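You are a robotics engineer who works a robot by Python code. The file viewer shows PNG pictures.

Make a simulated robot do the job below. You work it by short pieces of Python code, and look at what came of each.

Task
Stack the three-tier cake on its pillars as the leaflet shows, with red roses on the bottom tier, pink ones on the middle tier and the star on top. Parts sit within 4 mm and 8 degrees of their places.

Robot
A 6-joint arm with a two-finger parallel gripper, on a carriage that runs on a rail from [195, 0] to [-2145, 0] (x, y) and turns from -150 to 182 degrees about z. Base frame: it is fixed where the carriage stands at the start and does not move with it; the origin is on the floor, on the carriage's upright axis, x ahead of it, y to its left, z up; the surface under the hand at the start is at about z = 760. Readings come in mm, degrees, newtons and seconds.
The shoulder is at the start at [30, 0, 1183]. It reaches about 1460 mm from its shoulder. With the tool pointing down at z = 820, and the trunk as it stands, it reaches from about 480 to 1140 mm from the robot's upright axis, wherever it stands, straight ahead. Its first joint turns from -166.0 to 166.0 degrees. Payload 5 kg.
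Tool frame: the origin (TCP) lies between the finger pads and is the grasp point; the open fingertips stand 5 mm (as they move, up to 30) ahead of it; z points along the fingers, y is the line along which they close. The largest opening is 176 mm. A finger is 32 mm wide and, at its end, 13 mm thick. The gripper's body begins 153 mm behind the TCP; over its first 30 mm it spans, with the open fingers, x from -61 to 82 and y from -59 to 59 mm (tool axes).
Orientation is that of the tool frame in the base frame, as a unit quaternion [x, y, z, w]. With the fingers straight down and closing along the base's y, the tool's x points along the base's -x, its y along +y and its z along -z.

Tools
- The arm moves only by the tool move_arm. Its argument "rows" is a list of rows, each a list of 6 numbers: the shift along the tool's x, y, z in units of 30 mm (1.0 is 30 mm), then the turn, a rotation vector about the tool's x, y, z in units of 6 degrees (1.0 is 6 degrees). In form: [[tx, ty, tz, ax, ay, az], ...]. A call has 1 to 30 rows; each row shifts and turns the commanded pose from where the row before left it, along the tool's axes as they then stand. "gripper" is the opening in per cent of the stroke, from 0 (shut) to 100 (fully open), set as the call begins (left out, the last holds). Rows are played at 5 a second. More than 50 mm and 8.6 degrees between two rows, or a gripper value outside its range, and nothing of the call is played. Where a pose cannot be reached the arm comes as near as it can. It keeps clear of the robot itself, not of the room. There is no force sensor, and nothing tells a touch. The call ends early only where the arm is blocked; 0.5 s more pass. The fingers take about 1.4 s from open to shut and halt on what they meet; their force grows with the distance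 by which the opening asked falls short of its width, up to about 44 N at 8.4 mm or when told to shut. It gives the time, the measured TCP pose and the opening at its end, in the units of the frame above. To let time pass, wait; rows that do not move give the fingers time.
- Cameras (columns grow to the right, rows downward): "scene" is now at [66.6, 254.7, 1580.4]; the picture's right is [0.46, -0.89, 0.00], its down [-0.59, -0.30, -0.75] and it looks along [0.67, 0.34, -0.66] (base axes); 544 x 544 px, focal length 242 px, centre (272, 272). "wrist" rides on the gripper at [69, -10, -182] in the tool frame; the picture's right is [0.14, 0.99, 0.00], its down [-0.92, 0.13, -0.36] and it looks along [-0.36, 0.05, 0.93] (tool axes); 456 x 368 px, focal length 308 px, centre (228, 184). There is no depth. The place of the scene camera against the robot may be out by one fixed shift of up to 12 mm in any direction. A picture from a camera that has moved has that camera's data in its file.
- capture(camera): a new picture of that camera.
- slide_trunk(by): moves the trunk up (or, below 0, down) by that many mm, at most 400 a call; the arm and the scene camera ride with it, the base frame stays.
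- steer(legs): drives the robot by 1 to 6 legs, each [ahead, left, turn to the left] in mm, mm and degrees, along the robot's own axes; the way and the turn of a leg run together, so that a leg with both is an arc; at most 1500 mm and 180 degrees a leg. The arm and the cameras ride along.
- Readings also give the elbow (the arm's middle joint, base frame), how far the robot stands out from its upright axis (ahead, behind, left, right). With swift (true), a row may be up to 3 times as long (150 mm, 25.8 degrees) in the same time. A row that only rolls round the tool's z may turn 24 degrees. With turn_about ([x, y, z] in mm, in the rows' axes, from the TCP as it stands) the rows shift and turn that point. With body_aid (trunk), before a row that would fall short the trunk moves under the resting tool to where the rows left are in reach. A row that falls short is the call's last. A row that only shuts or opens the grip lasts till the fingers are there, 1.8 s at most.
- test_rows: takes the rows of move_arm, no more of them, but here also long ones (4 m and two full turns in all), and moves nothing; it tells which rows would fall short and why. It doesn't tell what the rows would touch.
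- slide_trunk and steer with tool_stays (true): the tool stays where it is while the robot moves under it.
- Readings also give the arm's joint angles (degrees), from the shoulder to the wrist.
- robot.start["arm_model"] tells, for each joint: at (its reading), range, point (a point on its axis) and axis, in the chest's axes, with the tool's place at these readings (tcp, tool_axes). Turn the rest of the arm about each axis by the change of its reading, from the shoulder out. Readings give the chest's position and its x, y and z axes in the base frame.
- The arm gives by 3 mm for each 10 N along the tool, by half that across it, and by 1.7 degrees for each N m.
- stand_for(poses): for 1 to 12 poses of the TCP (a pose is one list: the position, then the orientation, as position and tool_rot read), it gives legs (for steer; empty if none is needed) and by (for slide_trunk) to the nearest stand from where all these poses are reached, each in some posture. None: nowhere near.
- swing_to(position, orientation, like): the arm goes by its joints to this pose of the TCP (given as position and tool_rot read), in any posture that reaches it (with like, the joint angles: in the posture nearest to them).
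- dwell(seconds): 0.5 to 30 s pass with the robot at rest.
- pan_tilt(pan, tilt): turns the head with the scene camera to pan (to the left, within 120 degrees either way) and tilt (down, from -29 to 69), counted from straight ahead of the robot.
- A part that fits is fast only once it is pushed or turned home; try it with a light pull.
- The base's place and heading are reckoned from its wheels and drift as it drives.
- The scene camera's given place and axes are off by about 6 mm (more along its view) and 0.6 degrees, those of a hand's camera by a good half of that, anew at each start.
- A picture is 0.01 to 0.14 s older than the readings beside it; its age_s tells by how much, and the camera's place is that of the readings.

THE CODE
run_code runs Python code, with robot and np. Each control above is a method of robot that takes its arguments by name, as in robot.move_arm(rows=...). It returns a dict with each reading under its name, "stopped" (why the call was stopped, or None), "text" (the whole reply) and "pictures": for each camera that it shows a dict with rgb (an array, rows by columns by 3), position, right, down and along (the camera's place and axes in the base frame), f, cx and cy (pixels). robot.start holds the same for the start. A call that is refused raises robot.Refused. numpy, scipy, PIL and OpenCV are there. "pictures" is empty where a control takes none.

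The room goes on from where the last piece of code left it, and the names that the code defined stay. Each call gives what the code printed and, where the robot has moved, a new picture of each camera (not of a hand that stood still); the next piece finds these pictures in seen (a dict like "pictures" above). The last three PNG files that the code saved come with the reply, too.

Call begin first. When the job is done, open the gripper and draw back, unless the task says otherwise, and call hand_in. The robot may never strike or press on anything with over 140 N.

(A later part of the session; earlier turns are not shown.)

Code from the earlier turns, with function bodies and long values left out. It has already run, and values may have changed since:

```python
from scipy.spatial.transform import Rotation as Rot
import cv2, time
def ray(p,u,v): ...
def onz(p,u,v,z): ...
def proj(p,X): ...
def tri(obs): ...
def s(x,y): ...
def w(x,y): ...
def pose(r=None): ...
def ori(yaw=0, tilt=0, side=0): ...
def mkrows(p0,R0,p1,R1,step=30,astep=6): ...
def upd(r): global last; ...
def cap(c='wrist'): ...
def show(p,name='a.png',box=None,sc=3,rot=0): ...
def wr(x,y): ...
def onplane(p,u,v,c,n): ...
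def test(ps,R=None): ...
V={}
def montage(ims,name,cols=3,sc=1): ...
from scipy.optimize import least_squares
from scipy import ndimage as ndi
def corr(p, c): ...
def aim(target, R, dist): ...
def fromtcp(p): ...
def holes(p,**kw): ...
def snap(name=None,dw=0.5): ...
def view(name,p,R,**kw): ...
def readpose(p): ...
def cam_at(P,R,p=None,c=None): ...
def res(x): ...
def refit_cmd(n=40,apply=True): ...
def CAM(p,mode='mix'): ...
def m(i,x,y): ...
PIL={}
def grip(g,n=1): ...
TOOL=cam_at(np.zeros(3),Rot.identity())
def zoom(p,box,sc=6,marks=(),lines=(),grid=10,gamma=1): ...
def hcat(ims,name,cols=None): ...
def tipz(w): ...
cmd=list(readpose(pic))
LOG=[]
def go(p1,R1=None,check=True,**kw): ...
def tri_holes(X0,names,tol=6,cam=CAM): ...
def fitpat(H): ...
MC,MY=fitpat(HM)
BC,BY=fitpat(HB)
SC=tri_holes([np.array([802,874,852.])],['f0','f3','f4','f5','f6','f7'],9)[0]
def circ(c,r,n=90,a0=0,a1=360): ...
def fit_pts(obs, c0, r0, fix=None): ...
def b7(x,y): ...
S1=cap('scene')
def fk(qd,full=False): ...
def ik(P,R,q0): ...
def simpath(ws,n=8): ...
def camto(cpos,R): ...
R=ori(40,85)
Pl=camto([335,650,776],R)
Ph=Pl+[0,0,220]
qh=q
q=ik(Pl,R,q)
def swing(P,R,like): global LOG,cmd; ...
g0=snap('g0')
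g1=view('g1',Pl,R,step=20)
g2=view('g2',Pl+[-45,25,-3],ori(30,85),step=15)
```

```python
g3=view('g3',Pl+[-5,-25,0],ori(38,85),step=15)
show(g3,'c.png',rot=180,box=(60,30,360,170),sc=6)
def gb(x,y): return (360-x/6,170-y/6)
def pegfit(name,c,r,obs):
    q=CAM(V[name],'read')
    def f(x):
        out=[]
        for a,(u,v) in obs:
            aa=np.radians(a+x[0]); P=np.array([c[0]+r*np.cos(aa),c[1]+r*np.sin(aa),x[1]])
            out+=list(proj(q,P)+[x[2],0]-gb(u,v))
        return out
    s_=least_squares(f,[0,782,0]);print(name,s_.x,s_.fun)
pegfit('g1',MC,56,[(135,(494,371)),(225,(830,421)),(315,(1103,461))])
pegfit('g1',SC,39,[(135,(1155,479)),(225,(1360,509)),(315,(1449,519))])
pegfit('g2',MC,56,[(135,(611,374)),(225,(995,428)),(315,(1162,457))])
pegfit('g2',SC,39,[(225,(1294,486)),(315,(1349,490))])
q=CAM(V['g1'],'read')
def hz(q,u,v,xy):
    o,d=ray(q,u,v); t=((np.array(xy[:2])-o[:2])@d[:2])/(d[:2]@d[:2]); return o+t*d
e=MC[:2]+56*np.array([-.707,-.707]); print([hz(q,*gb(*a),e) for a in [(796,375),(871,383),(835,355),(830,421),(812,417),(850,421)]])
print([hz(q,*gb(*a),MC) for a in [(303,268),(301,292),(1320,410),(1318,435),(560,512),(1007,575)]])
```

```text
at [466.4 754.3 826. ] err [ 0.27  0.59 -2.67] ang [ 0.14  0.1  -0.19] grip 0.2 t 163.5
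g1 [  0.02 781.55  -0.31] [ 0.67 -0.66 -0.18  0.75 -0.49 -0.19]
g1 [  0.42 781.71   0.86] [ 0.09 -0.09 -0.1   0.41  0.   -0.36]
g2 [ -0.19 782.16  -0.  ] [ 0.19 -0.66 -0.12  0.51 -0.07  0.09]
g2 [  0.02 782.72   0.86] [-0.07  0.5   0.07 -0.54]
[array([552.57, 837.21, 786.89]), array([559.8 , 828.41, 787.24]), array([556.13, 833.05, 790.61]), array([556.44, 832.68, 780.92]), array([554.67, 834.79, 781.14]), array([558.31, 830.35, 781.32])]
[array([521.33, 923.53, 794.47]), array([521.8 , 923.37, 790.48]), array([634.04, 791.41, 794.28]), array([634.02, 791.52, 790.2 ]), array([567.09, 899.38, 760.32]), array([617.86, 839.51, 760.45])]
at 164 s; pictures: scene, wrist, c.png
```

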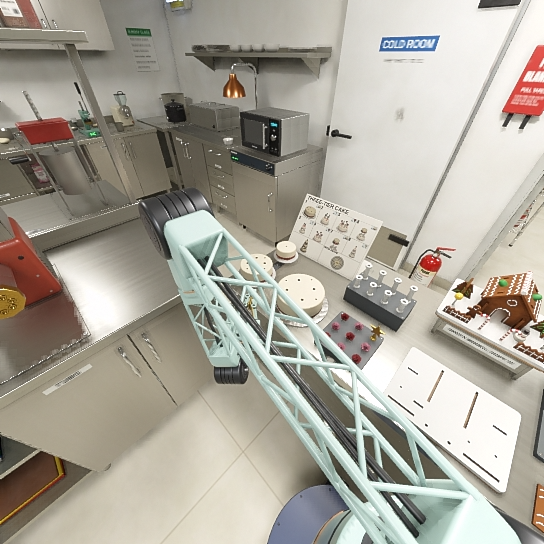

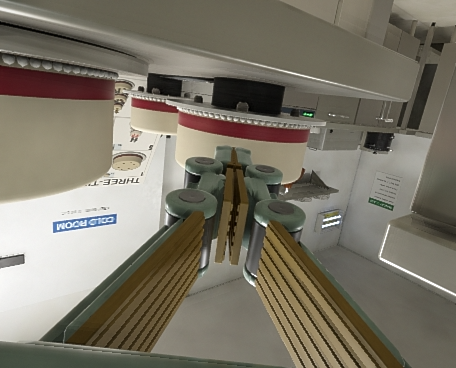

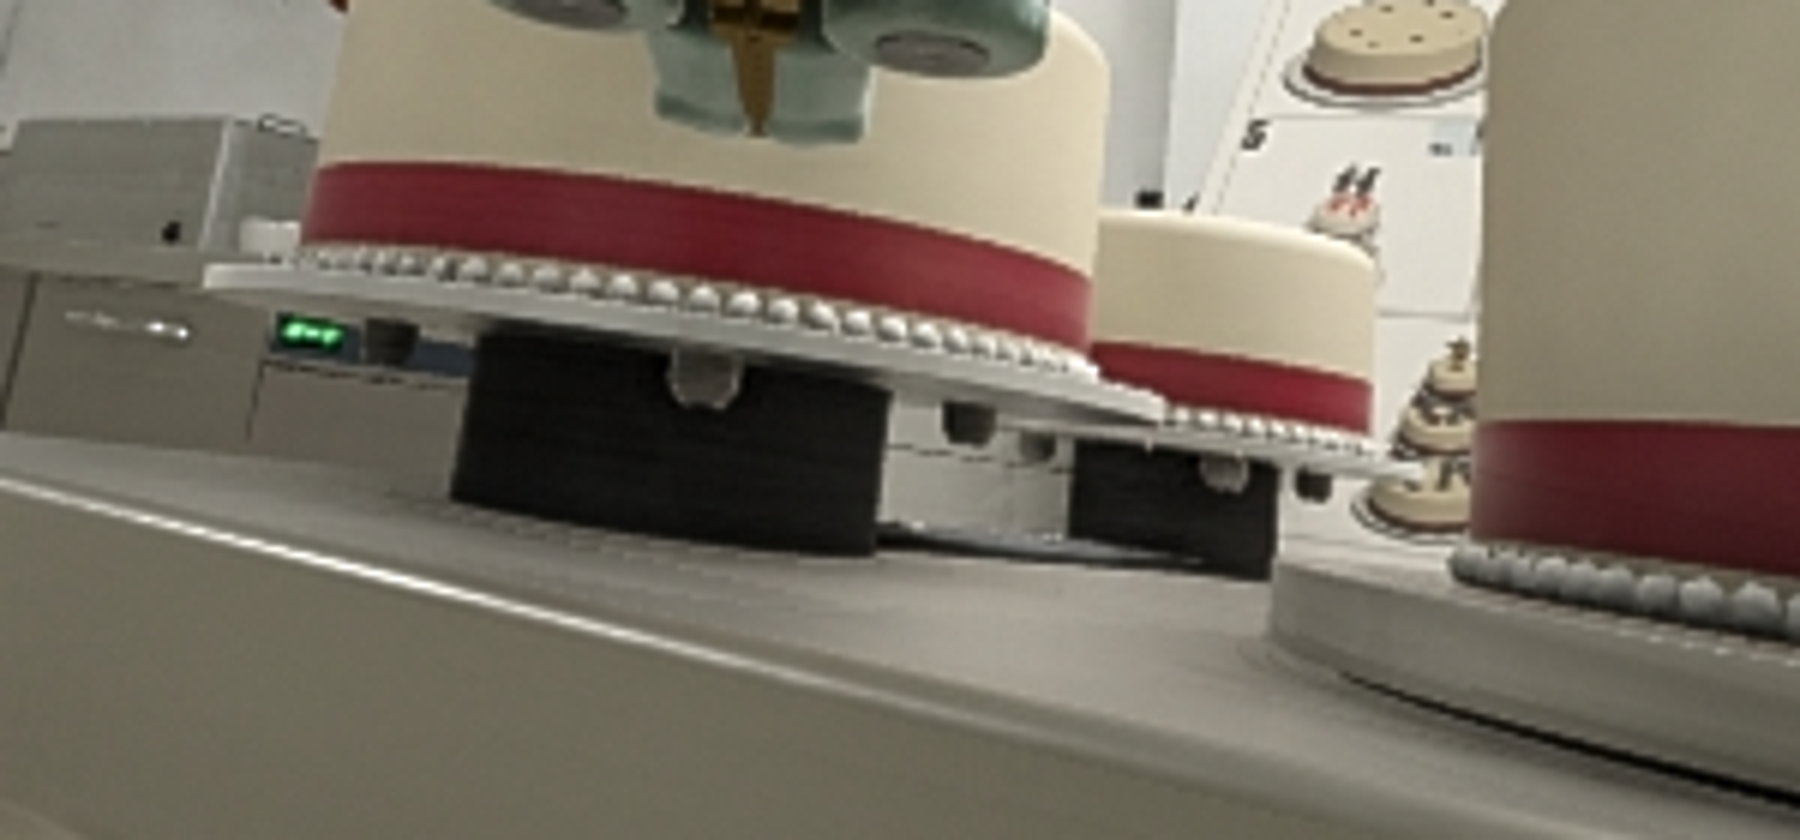

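```python
go(cmd[0]+[0,0,120]); 
R2=ori(-20,75); P2=camto([345,490,860],R2); print(P2)
simpath([([500,620,990],ori(5,80)),(P2+[0,0,80],R2),(P2,R2)])
```

```text
at [465.9 754.3 951. ] err [-0.23  0.59  2.33] ang [-0.08  0.46 -0.24] grip 0.2 t 165.2
[530.46 434.31 879.39]
tcp [500. 620. 990.] q [-48.  55. 129.  82. -80.   4.] min|q5| 80.0 elbow [ 173.  578. 1520.] wrist [ 173.  591. 1048.] cam [309. 593. 954.]
tcp [530. 434. 959.] q [-42.  55. 134.  99. -73.   9.] min|q5| 73.0 elbow [ 233.  575. 1517.] wrist [ 228.  544. 1046.] cam [344. 492. 940.]
tcp [530. 434. 879.] q [-42.  64. 131.  98. -73.  15.] min|q5| 73.0 elbow [ 238.  616. 1433.] wrist [228. 544. 966.] cam [344. 492. 860.]
at 165 s; pictures: scene, wrist
```

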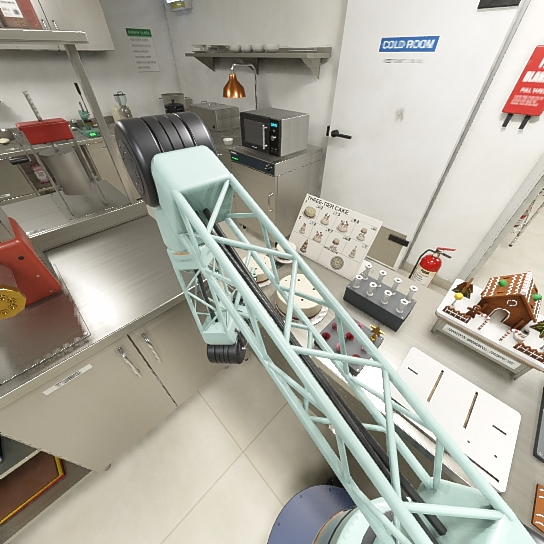

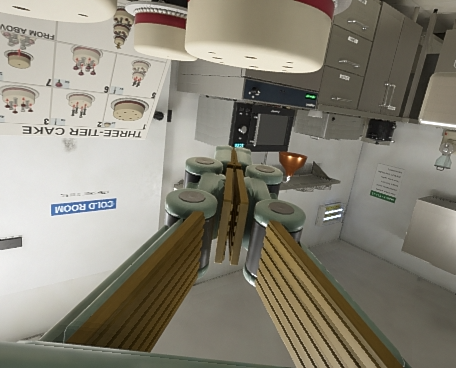

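```python
go([500,620,990],ori(5,80)); go(P2+[0,0,80],R2)
R3=ori(-22,80); P3=camto([345,490,825],R3); print(P3)
h1=view('h1',P3,R3,step=20)
show(h1,'a.png',rot=180,box=(60,30,360,200),sc=6)
grip(50)
h2=view('h2',[690,390,960],ori(-10,75),step=20)
show(h2,'b.png',rot=180,box=(60,20,400,200),sc=5.5)
```

```text
at [499.4 619.3 988.7] err [-0.6 -0.7 -1.3] ang [0.05 0.16 0.28] grip 0.2 t 166.6
at [528.7 433.7 959.9] err [-1.76 -0.61  0.51] ang [ 0.27 -0.11  0.32] grip 0.2 t 168.4
[526.15 428.78 861.17]
at [524.6 427.9 861.5] err [-1.55 -0.88  0.33] ang [-0.26 -0.28 -0.  ] grip 0.2 t 169.8
at [689.9 389.3 959.7] err [-0.1 -0.7 -0.3] ang [-0.02  0.09 -0.14] grip 88.1 t 173.9
at 174 s; pictures: scene, wrist, a.png, b.png
```

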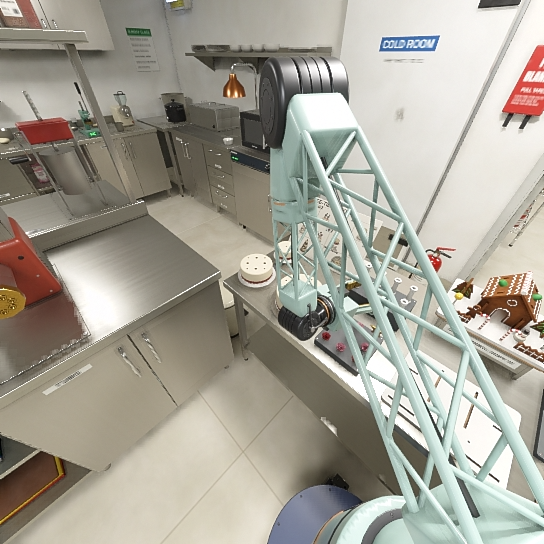

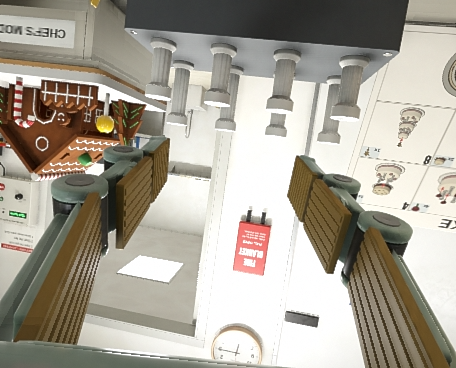

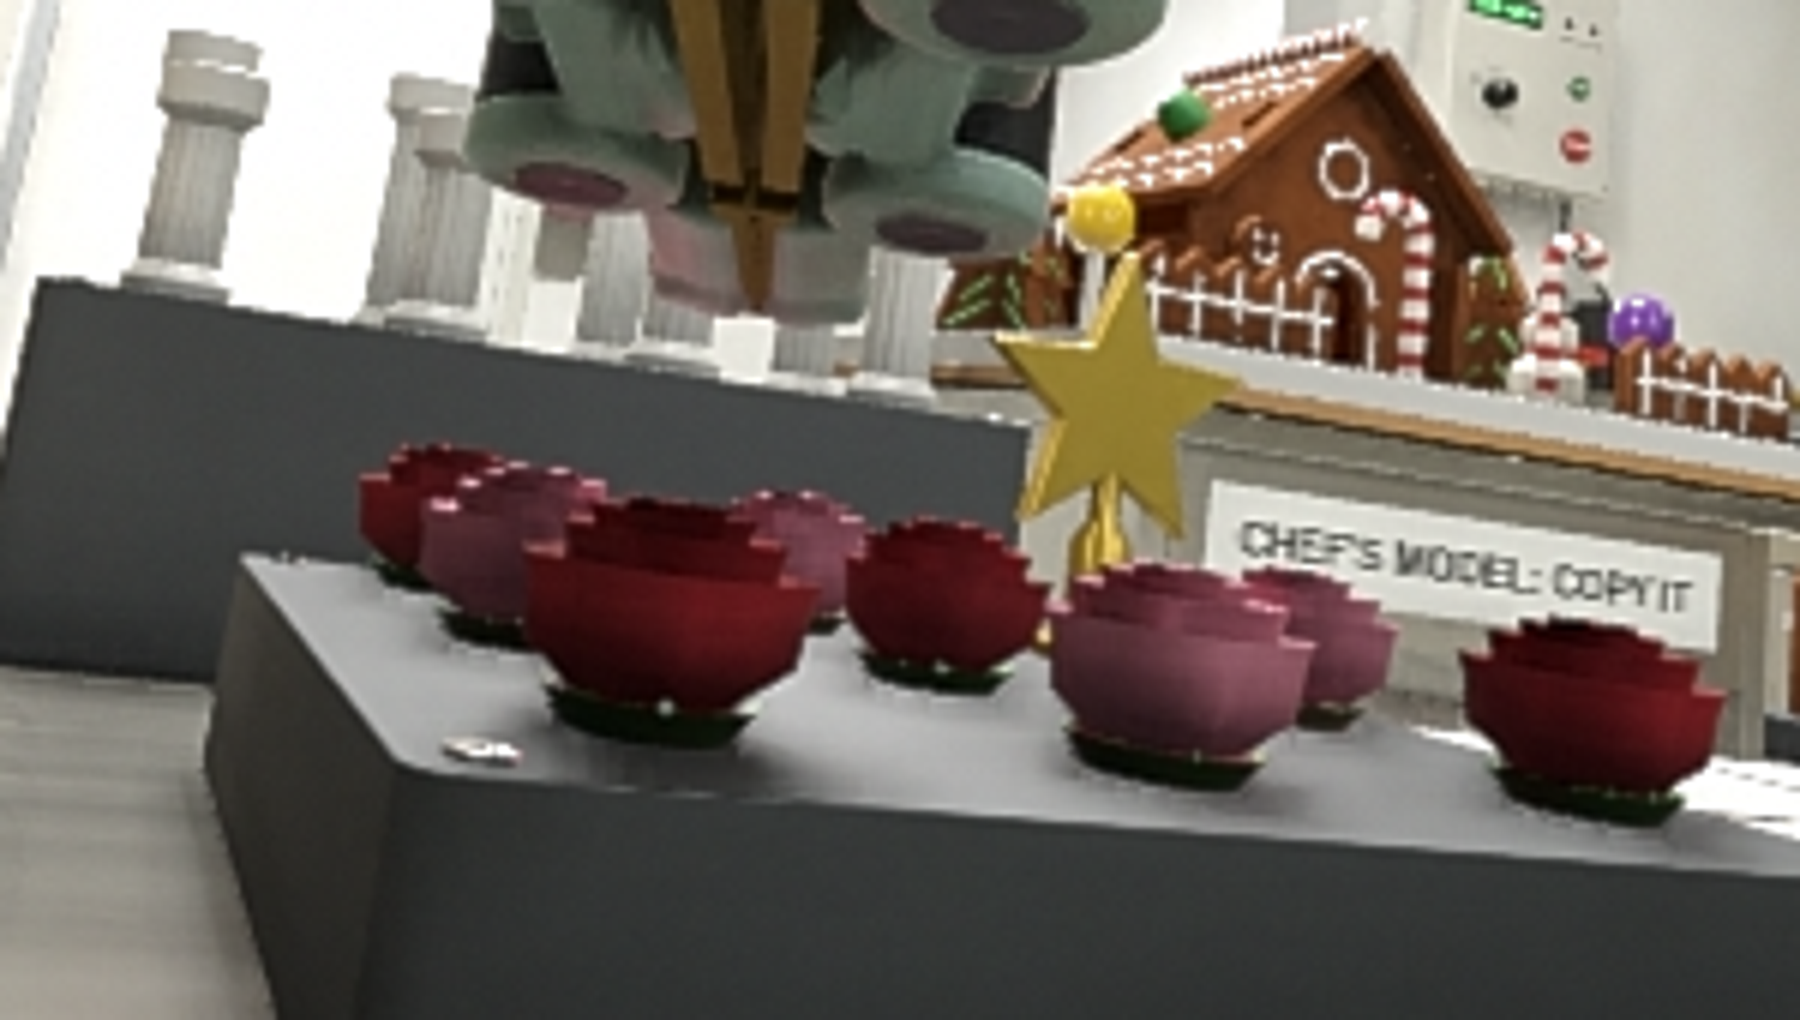

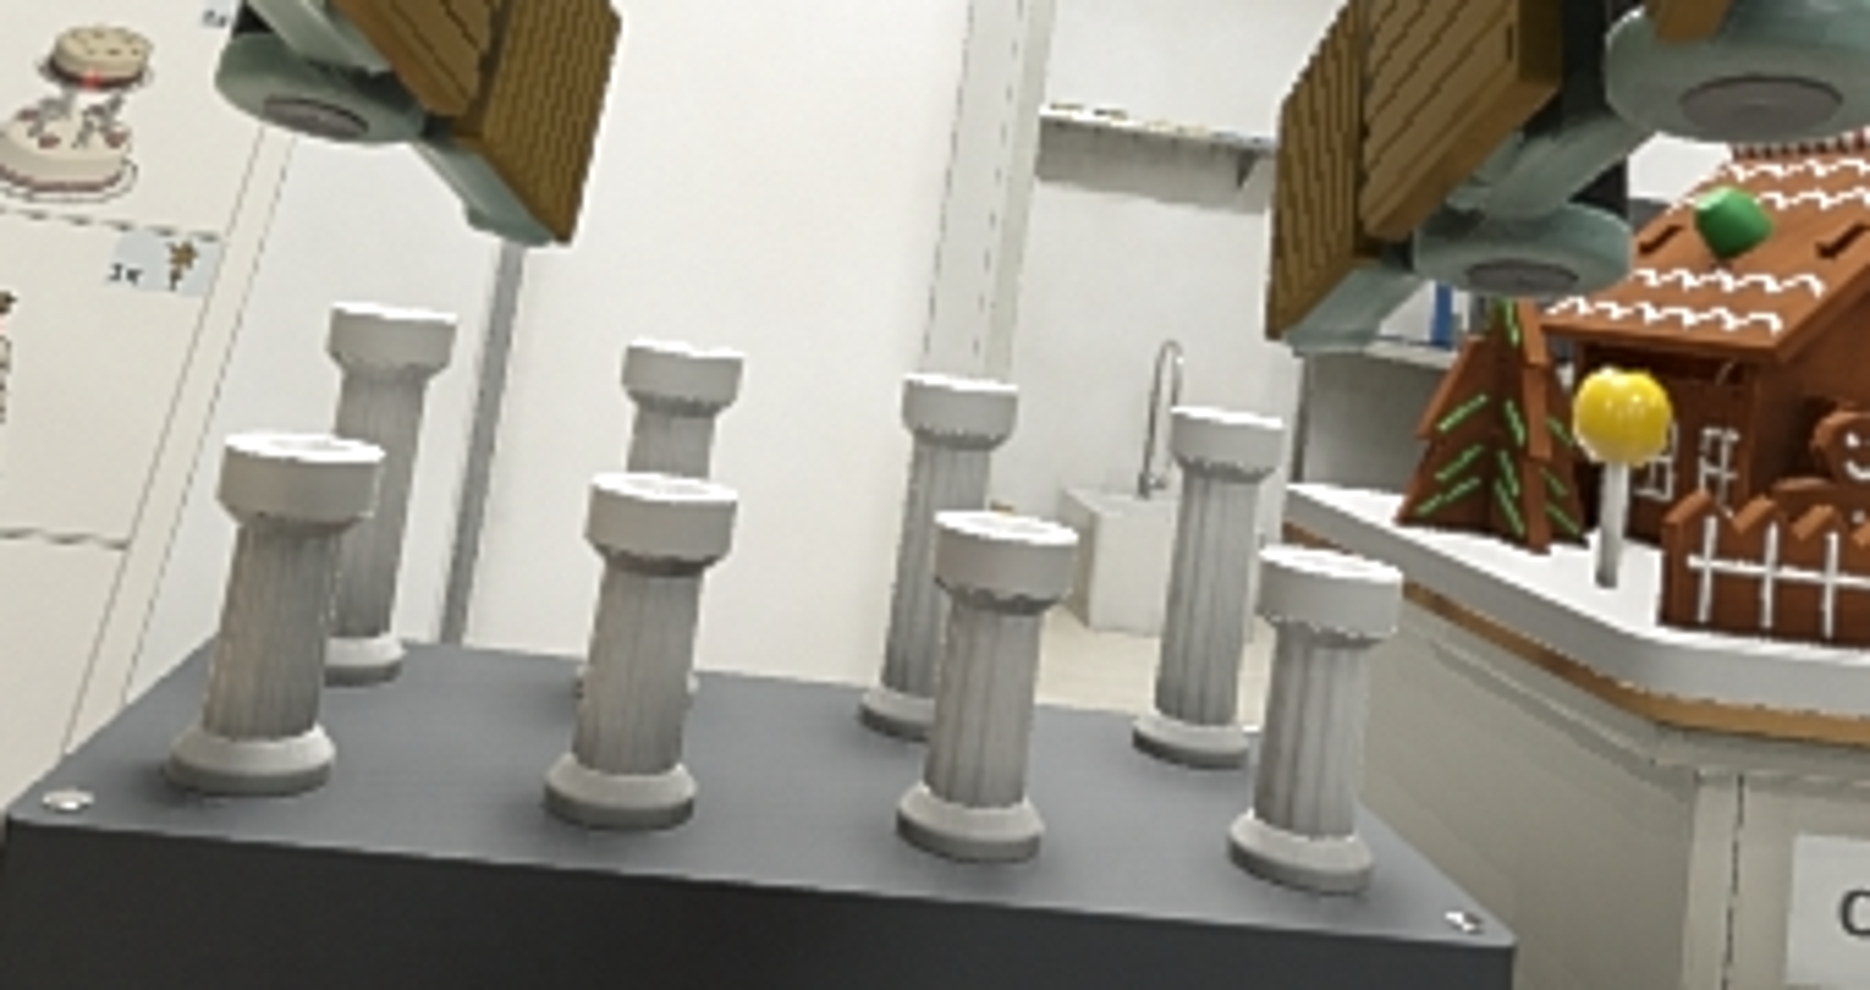

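```python
q=CAM(V['h2'],'read')
def hb(x,y): return (400-x/5.5,200-y/5.5)
print('s2 pillar',[hz(q,*hb(*a),PIL['s2']) for a in [(592,480),(738,494),(586,535),(731,548),(601,600),(699,610),(545,790),(695,800),(545,803)]])
print('l1 pillar',[hz(q,*hb(*a),PIL['l1']) for a in [(906,377),(1018,387),(902,420),(1014,430),(860,716)]])
q=CAM(V['h1'],'read')
def h1b(x,y): return (360-x/6,200-y/6)
print('rose',[hz(q,*h1b(*a),[536,431]) for a in [(524,545),(820,590),(525,610),(803,645),(545,682),(757,718),(555,715),(738,742),(675,503)]])
# rose centres from top views
ro={'r0':[(0,214,106),(1,773,199),(2,1558,91)],'p1':[(0,292,116),(1,820,131),(2,1571,179)],'r2':[(0,370,128),(1,872,56),(2,1582,254)],
'p3':[(0,209,183),(1,840,245),(2,1470,108),(3,231,512)],'r4':[(0,282,192),(1,888,187),(2,1488,195),(3,301,524)],'p5':[(0,355,203),(1,944,116),(2,1504,270),(3,371,535)],
'p7':[(0,274,260),(1,951,233),(2,1408,212),(3,293,597)],'r8':[(0,342,268),(1,1008,171),(2,1429,285),(3,358,606)]}
RO={}
for k,o in ro.items():
    X,e=tri([(CAM(V[f'e{i}']),*m(i,x,y)) for i,x,y in o]);RO[k]=X;print(k,X,np.abs(e).max())
print('star',[onplane(q,*h1b(*a),np.array([660,308,0]),np.array([1,0,0])) for a in [(1133,252),(998,338),(1245,382),(1022,520),(1185,538),(1100,520),(1103,480)]])
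go([620,420,1080],ori(-10,75))
qv=ik([680,450,1100],ori(0),[0,35,0,100,0,45,40]);print(qv)
swing([680,450,1100],ori(0),qv)
```

```text
s2 pillar [array([803.44, 425.77, 896.85]), array([803.48, 400.27, 897.2 ]), array([803.47, 425.41, 887.42]), array([803.47, 400.19, 887.82]), array([803.76, 421.25, 876.68]), array([803.75, 404.22, 876.66]), array([803.42, 425.95, 844.35]), array([803.49, 400.36, 844.82]), array([803.45, 425.63, 842.22])]
l1 pillar [array([876.91, 363.81, 916.32]), array([872.98, 339.06, 917.34]), array([876.88, 363.47, 906.83]), array([872.91, 338.8 , 907.86]), array([876.96, 364.29, 842.5 ])]
rose [array([539.09, 444.36, 812.58]), array([529.38, 414.63, 812.03]), array([538.91, 443.24, 806.09]), array([529.85, 415.56, 806.29]), array([538.32, 440.12, 799.21]), array([531.47, 418.98, 798.42]), array([538.  , 438.63, 796.09]), array([532.13, 420.47, 795.81]), array([535.61, 429.75, 818.83])]
r0 [534.47 306.98 813.09] 1.8
p1 [534.26 369.01 812.14] 1.5
r2 [534.72 430.52 813.44] 1.2
p3 [596.15 305.55 810.05] 1.1
r4 [596.79 367.6  812.69] 1.5
p5 [597.48 430.76 812.4 ] 1.6
p7 [659.12 368.06 811.7 ] 2.2
r8 [659.13 430.18 813.31] 1.8
star [array([660.  , 305.18, 873.29]), array([660.  , 332.25, 852.44]), array([660.  , 277.2 , 851.78]), array([660.  , 323.18, 819.66]), array([660.  , 287.75, 820.24]), array([660.  , 306.7 , 821.52]), array([660.  , 306.89, 829.01])]
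at [ 620.7  419.3 1080.1] err [ 0.7 -0.7  0.1] ang [0.1  0.17 0.08] grip 88.1 t 175.8
[  0.49  26.29   0.   111.01   0.01  42.68  39.25]
[679.2, 449.2, 1099.8] [0.5, 26.3, 0.0, 110.9, 0.0, 42.9, 39.2]
at 181 s; pictures: scene, wrist
```

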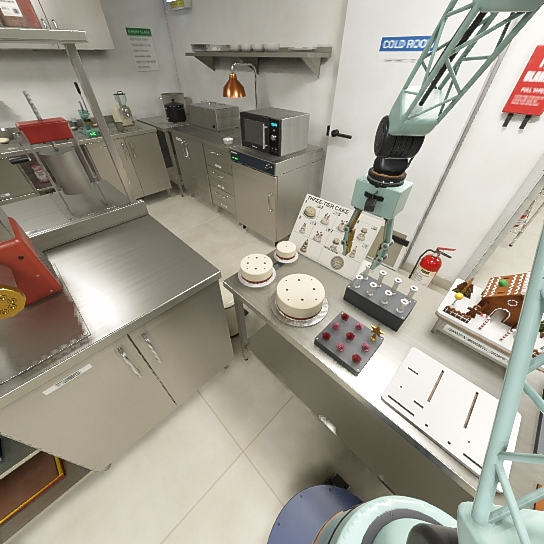

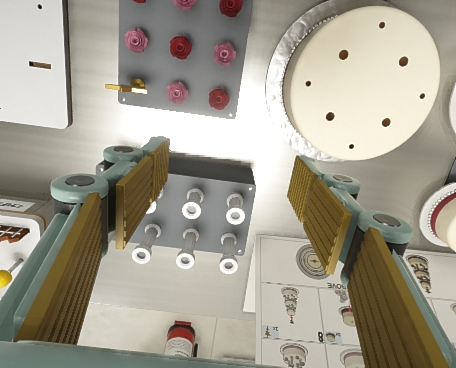

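```python
def samp(q,X,ch=None):
    uv=proj(q,X)-0.5; im=q['rgb'].astype(np.float32); im=im.mean(2) if ch is None else (im@np.array(ch,np.float32))
    return ndi.map_coordinates(im,[uv[...,1],uv[...,0]],order=1,mode='nearest')
def rect(q,c,half=25,res=0.125):
    n=int(2*half/res); g=(np.arange(n)+.5)*res-half
    X=np.stack(np.broadcast_arrays(c[0]-g[:,None],c[1]-g[None,:],c[2]),-1); uv=(proj(q,X)-0.5).astype(np.float32)
    return cv2.remap(q['rgb'],uv[...,0],uv[...,1],cv2.INTER_CUBIC)   # up = +x, left = +y
def ringfit(q,c,r,sign=1,span=3,ch=None,fixr=False,n=72,it=3,mask=None):
    # sign=+1: brighter inside
    c=np.array(c,float); a=np.linspace(0,2*np.pi,n,endpoint=False)
    if mask is not None: a=a[mask(np.degrees(a))]
    d=np.stack([np.cos(a),np.sin(a),0*a],1)
    for k in range(it):
        rr=r+np.arange(-span,span+.01,0.1); I=samp(q,c+d[:,None,:]*rr[None,:,None],ch)
        g=-sign*ndi.gaussian_filter1d(I,4,axis=1,order=1,mode='nearest'); j=g.argmax(1); st=g.max(1)
        ok=(j>1)&(j<len(rr)-2)&(st>0.25*np.median(st))&(st>0.3)
        P=(c+d*rr[j][:,None])[ok,:2]
        s_=least_squares(lambda x:np.linalg.norm(P-x[:2],axis=1)-(r if fixr else x[2]),[c[0],c[1],r],loss='soft_l1',f_scale=0.2)
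        c[:2]=s_.x[:2]; 
        if not fixr: r=s_.x[2]
        span=max(1.5,span*0.6)
    return c,r,np.median(np.abs(s_.fun)),ok.sum()
for k in ['l3','l0','s3','s0']:
    for v in ['e3','e4','e5','e6','e7']:
        c=PIL[k].copy(); c[2]=917 if k[0]=='l' else 897
        print(k,v,ringfit(CAM(V[v]),c,12.5))
grip(28)
v=view('p',[875,474,975],ori(0)); q=CAM(v); print(ringfit(q,[875,474,917],12.5))
```

```text
l3 e3 (array([875.79, 474.43, 917.  ]), np.float64(13.057462425047385), np.float64(0.10687550944569413), np.int64(70))
l3 e4 (array([875.48, 474.64, 917.  ]), np.float64(13.156366822506357), np.float64(0.11880742396930799), np.int64(69))
l3 e5 (array([875.01, 475.03, 917.  ]), np.float64(12.935448447163786), np.float64(0.09878204868155827), np.int64(57))
l3 e6 (array([875.76, 473.64, 917.  ]), np.float64(13.068027425368296), np.float64(0.18464455257079582), np.int64(72))
l3 e7 (array([875.59, 474.12, 917.  ]), np.float64(13.145272523872908), np.float64(0.2980531761405647), np.int64(63))
l0 e3 (array([874.47, 288.91, 917.  ]), np.float64(12.983320612069667), np.float64(0.10564382589680488), np.int64(72))
l0 e4 (array([874.25, 289.61, 917.  ]), np.float64(13.045103824355467), np.float64(0.17753234307365418), np.int64(67))
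l0 e5 (array([874.56, 289.85, 917.  ]), np.float64(13.055911581555268), np.float64(0.10134333533605933), np.int64(72))
l0 e6 (array([874.76, 288.96, 917.  ]), np.float64(12.93577474183325), np.float64(0.09970078985842079), np.int64(71))
l0 e7 (array([872.29, 290.03, 917.  ]), np.float64(12.374867528232517), np.float64(0.17604451668225707), np.int64(32))
s3 e3 (array([805.8 , 474.73, 897.  ]), np.float64(13.188415075587177), np.float64(0.10821981766921418), np.int64(72))
s3 e4 (array([805.79, 475.03, 897.  ]), np.float64(12.90832608035018), np.float64(0.1579175820155143), np.int64(59))
s3 e5 (array([805.59, 474.89, 897.  ]), np.float64(13.085904471338253), np.float64(0.10999770513759177), np.int64(72))
s3 e6 (array([805.99, 474.43, 897.  ]), np.float64(13.025459463579626), np.float64(0.15117796285863339), np.int64(72))
s3 e7 (array([805.6 , 474.42, 897.  ]), np.float64(13.117737498570502), np.float64(0.10557935718184819), np.int64(72))
s0 e3 (array([804.67, 289.34, 897.  ]), np.float64(13.067120642915208), np.float64(0.15006194268481998), np.int64(72))
s0 e4 (array([804.75, 290.11, 897.  ]), np.float64(12.90136378308927), np.float64(0.1200649090134922), np.int64(58))
s0 e5 (array([805.1 , 290.25, 897.  ]), np.float64(13.018253989115264), np.float64(0.12698687333657066), np.int64(72))
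s0 e6 (array([805.07, 289.27, 897.  ]), np.float64(12.908913315171159), np.float64(0.10307844773249464), np.int64(72))
s0 e7 (array([803.98, 290.07, 897.  ]), np.float64(12.988476265301507), np.float64(0.10394969136907051), np.int64(72))
at [875.2 475.7 976.1] err [0.2 1.7 1.1] ang [-0.34  0.69  0.  ] grip 48.7 t 183.6
(array([874.7 , 474.81, 917.  ]), np.float64(12.788503216880649), np.float64(0.12700006056193924), np.int64(46))
at 184 s; pictures: scene, wrist
```

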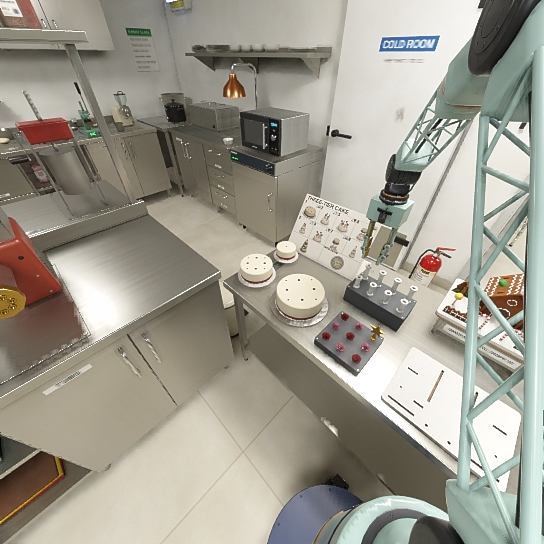

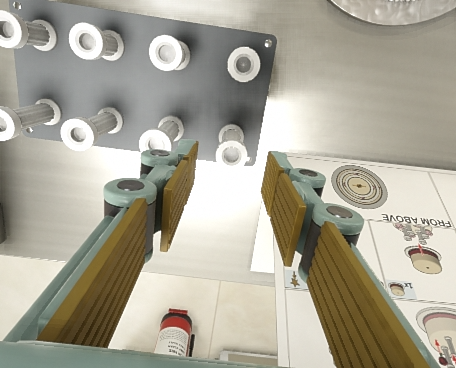

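```python
PIL['l3']=np.array([875.5,474.4,917]);
view('p',[875.5,474.4,945],ori(0),step=15)
v=view('p',[875.5,474.4,917],ori(0),step=10)
refit_cmd()
q=CAM(v); c,r,e,n=ringfit(q,PIL['l3'],12.8); print(c,r,e,n,'in tool',q['R'].inv().apply(c-q['P']))
zoom(q,(150,90,320,260),6,lines=[proj(q,circ(c,12.5)),proj(q,circ([c[0],c[1],842],12.5))]).save('a.png')
```

```text
at [874.7 474.7 944.7] err [-0.8  0.3 -0.3] ang [-0.11  0.11  0.  ] grip 48.7 t 185.1
at [875.3 474.1 916.9] err [-0.2 -0.3 -0.1] ang [-0.11  0.11  0.  ] grip 48.7 t 186.6
G [ 0.2   0.21  0.35 -0.13  0.06  0.02] res [0.34 0.64 0.24 0.02 0.02 0.01]
[873.56 474.25 917.  ] 12.063209641023613 0.3277685633726275 50 in tool [2.09 0.12 0.52]
at 187 s; pictures: scene, wrist, a.png
```

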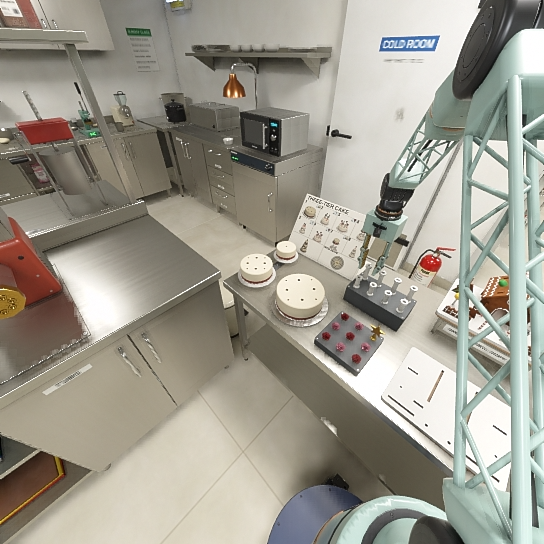

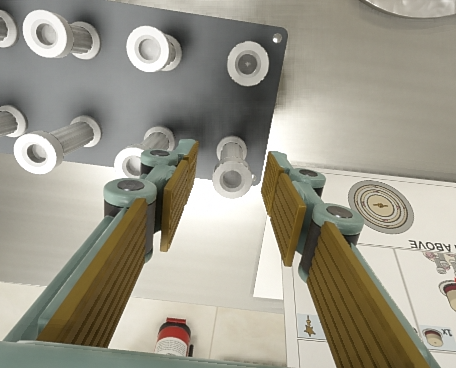

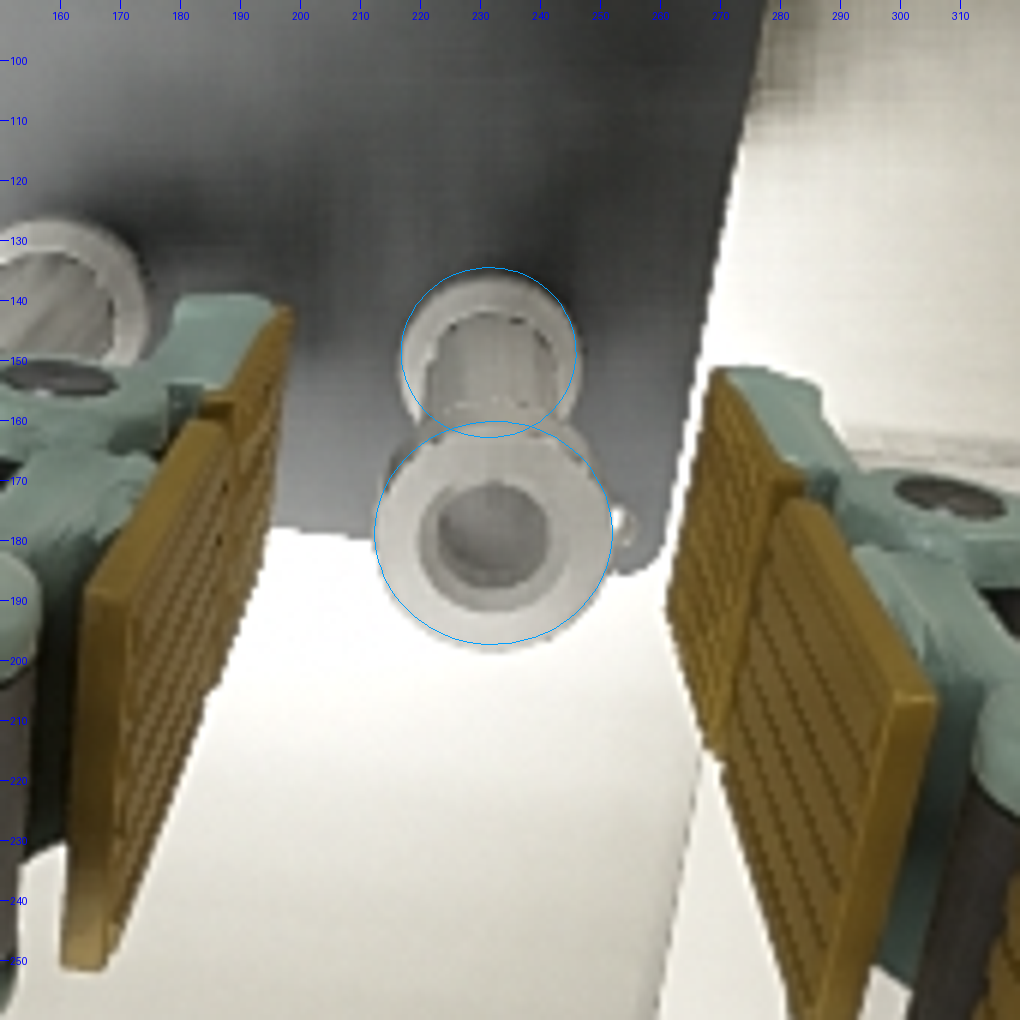

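```python
print(grip(9,3)); a=snap()
go(cmd[0]+[0,0,15],step=5); b=snap()
go(cmd[0]+[0,0,95],step=15); c_=snap()
hcat([zoom(x,(180,90,290,220),5) for x in (a,b,c_)],'a.png')
```

```text
25.2
at [877.3 473.6 932.4] err [ 1.63 -0.94  0.05] ang [ 0.01 -0.06 -0.02] grip 25.2 t 189.8
at [ 875.4  473.1 1027.6] err [-0.27 -1.44  0.25] ang [ 0.01 -0.06 -0.02] grip 25.2 t 192.2
at 193 s; pictures: scene, wrist, a.png
```

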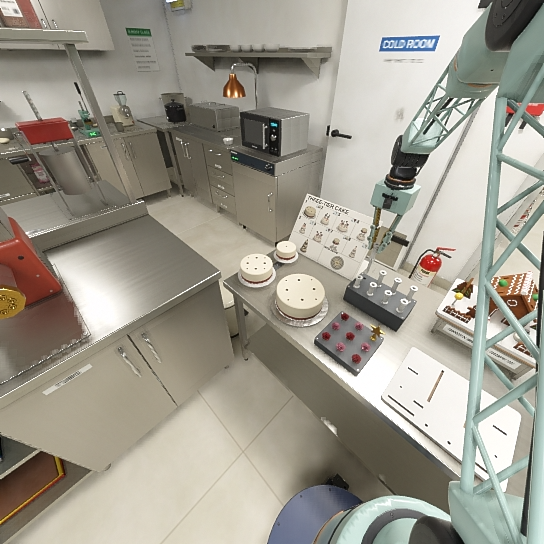

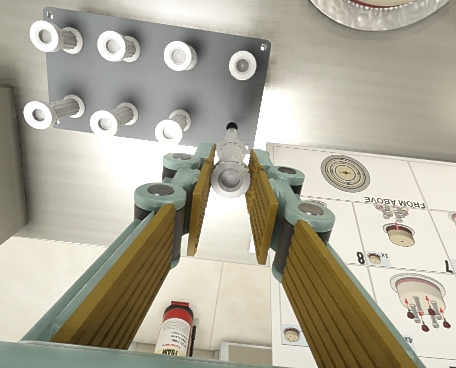

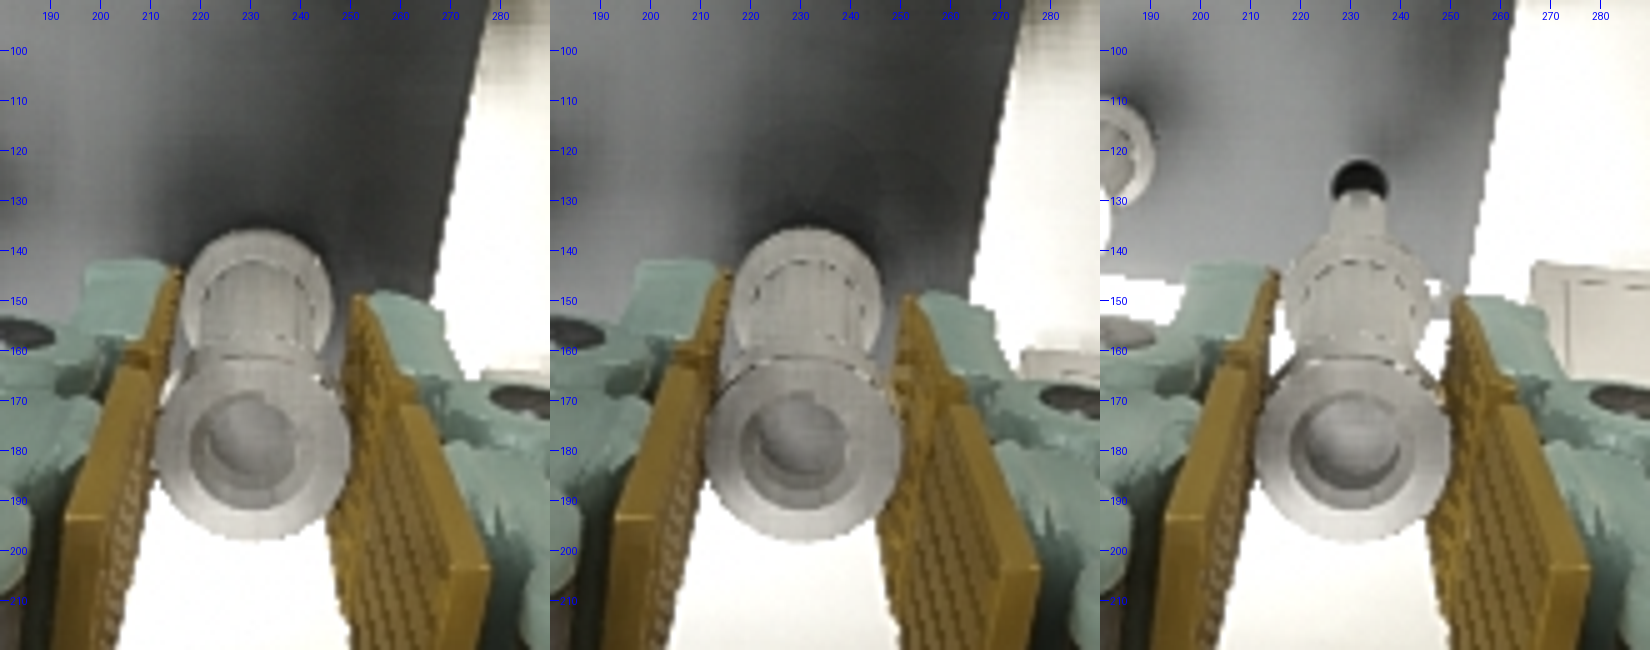

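```python
def tq(p): q=dict(TOOL); q['rgb']=p['rgb']; return q
t=tq(c_)
cc=onz(t,230.6,179.6,0.5); ff=onz(t,231.0,150.5,73); print(cc,ff)
for L in (50,60,65,70,75,80): print(L,proj(t,[ff[0]+5.5,ff[1],75+L]),proj(t,[ff[0]+3,ff[1],75+L]))
q=CAM(c_); print('rack hole',onz(q,231.8,127.3,842))
zoom(t,(200,110,262,205),12,lines=[proj(t,circ(cc,13)),proj(t,circ(cc,7.7)),proj(t,circ(ff,13)),proj(t,circ([ff[0],ff[1],75+66],5.5))]).save('a.png')
sc=cap('scene'); u,v=proj(sc,cmd[0]); zoom(sc,(u-30,v-25,u+30,v+55),12,marks=[proj(sc,cmd[0]-[0,0,z]) for z in (0,75,125,150)]).save('b.png')
```

```text
[ 1.72 -0.88  0.5 ] [ 1.31 -0.04 73.  ]
50 [231.37 131.72] [231.03 134.16]
60 [231.28 129.75] [230.96 132.13]
65 [231.25 128.8 ] [230.92 131.15]
70 [231.21 127.89] [230.89 130.21]
75 [231.17 127.  ] [230.86 129.29]
80 [231.14 126.13] [230.83 128.39]
rack hole [875.67 475.21 842.  ]
at 193 s; pictures: a.png, b.png
```

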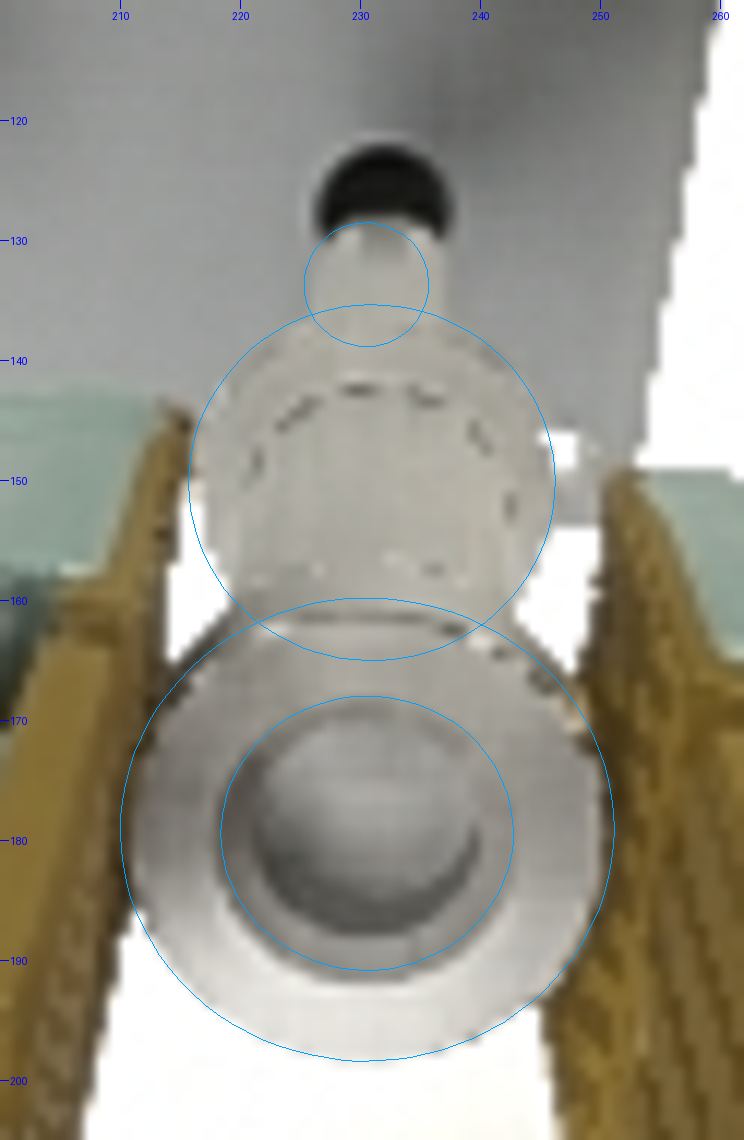

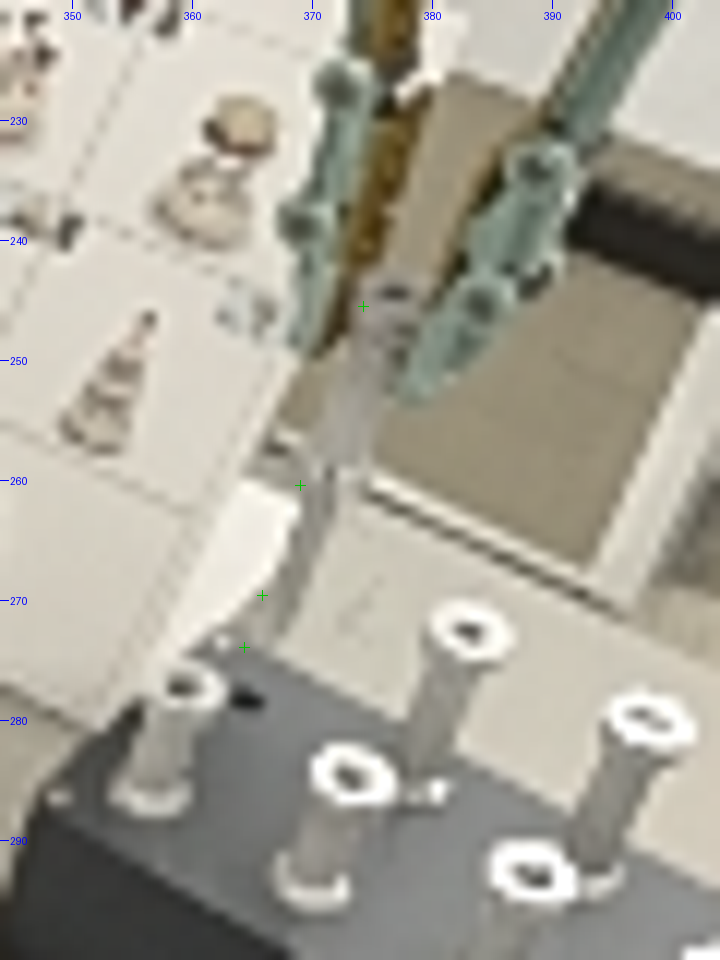

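```python
def hole_off(pic,Hs,near=None,mode='cmd',tol=7,verbose=True):
    # apparent displacement of known holes as seen with the commanded camera pose
    q=CAM(pic,mode); H=holes(q); out=[]
    for j,X in enumerate(Hs):
        if len(H)==0: break
        d=np.linalg.norm(H[:,:2]-proj(q,X),axis=1)
        if d.min()<tol: out.append((j,onz(q,*H[d.argmin(),:2],X[2])[:2]-X[:2]))
    if verbose: print('hole offsets',[(j,o.round(2).tolist()) for j,o in out])
    return out
def pat(c,yaw,rr,rp):
    a=np.radians(yaw+45*np.arange(8)); r=np.array([rr,rp]*4); return np.array(c)+np.stack([r*np.cos(a),r*np.sin(a),0*a],1)
HB=pat(BC,BY,77.9,55.95)
def tool_for(Pw,Pt,R): return np.array(Pw)-R.apply(Pt)
tipT=np.array([0.6,0.9,150]); Rp=ori(0)*Rot.from_rotvec([0.4,0,0],degrees=True); print(Rp.apply([-0.8,1.7,150]))
go(cmd[0]+[0,0,75])
go(tool_for(HB[1]+[0,0,100],tipT,Rp),Rp)
v=view('p',tool_for(HB[1]+[0,0,30],tipT,Rp),Rp,step=15); hole_off(v,HB)
v2=view('p',tool_for(HB[1]+[0,0,10],tipT,Rp),Rp,step=10); hole_off(v2,HB)
def tipview(v,tipT,r=5.5,box=(205,108,258,150),sc=14,extra=()):
    t=tq(v); return zoom(t,box,sc,lines=[proj(t,circ(tipT,r))]+list(extra))
hcat([tipview(v,tipT),tipview(v2,tipT)],'a.png')
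```

```text
[   0.8     0.65 -150.01]
at [ 876.3  473.7 1102.9] err [ 0.63 -0.84  0.55] ang [ 0.01 -0.06 -0.02] grip 25.2 t 193.8
at [ 655.8  664.8 1102.6] err [ 0.42 -0.43  0.89] ang [-0.06 -0.23  0.  ] grip 25.2 t 196.3
at [ 656.4  666.  1032.2] err [1.02 0.77 0.49] ang [-0.06 -0.34  0.  ] grip 25.2 t 197.8
hole offsets [(1, [-2.74, 0.26]), (2, [-1.47, 0.21]), (3, [-1.29, 0.3]), (4, [-1.23, 0.23]), (5, [-1.24, 0.47]), (6, [-1.4, 0.59]), (7, [-1.63, 0.59])]
at [ 655.9  665.3 1013.3] err [0.52 0.07 1.59] ang [-0.06 -0.34  0.  ] grip 25.2 t 199.1
hole offsets [(2, [-1.32, 0.47]), (3, [-1.18, 0.52]), (4, [-1.03, 0.62]), (5, [-1.15, 0.75]), (6, [-1.16, 0.91]), (7, [-1.33, 0.79])]
at 200 s; pictures: scene, wrist, a.png
```

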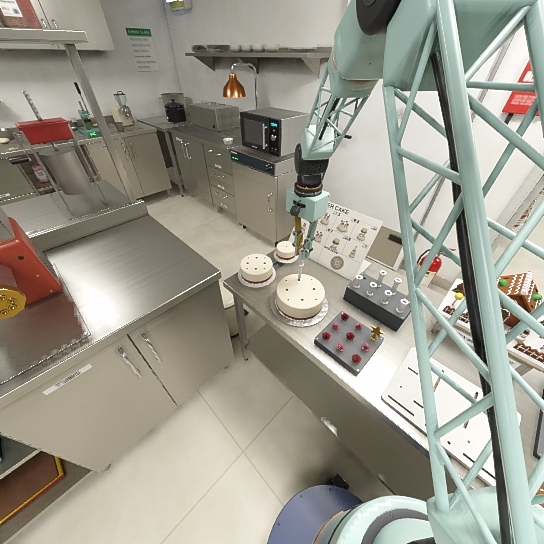

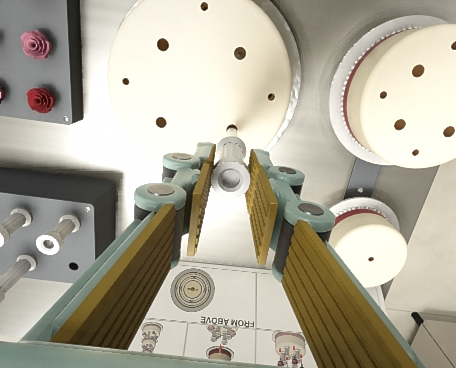

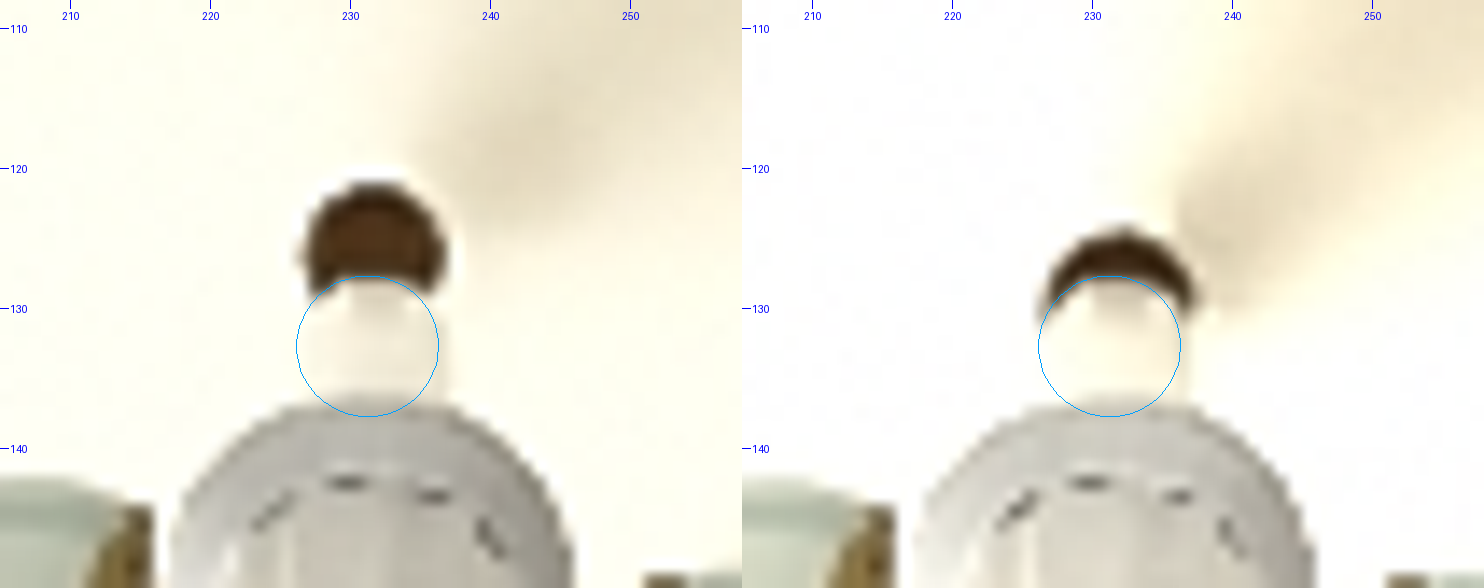

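```python
off=np.array([-1.3,0.6,0])
v=view('p',tool_for(HB[1]+off+[0,0,4],tipT,Rp),Rp,step=5); hole_off(v,HB)
v2=view('p',tool_for(HB[1]+off+[0,0,-3],tipT,Rp),Rp,step=2); hole_off(v2,HB)
v3=view('p',tool_for(HB[1]+off+[0,0,-12],tipT,Rp),Rp,step=2); hole_off(v3,HB)
hcat([tipview(x,tipT,box=(205,108,258,205),sc=10) for x in (v,v2,v3)],'a.png')
```

```text
at [ 654.7  667.  1005.8] err [0.62 1.17 0.09] ang [-0.17 -0.23  0.  ] grip 25.2 t 200.4
hole offsets [(2, [-1.55, 0.15]), (3, [-1.57, 0.17]), (4, [-1.44, 0.18]), (5, [-1.42, 0.34]), (6, [-1.53, 0.48]), (7, [-1.59, 0.48])]
at [653.8 665.4 999. ] err [-0.28 -0.43  0.29] ang [-0.17 -0.23  0.  ] grip 25.2 t 202.1
hole offsets [(2, [-1.44, 0.82]), (3, [-1.29, 0.85]), (5, [-1.22, 1.14]), (6, [-1.25, 1.27]), (7, [-1.57, 1.26])]
at [655.6 665.4 989.9] err [ 1.52 -0.43  0.19] ang [-0.17 -0.23  0.  ] grip 25.2 t 203.9
hole offsets [(2, [-1.65, 0.66]), (3, [-1.49, 0.75]), (5, [-1.4, 1.11]), (6, [-1.57, 1.29]), (7, [-1.86, 1.19])]
at 204 s; pictures: scene, wrist, a.png
```

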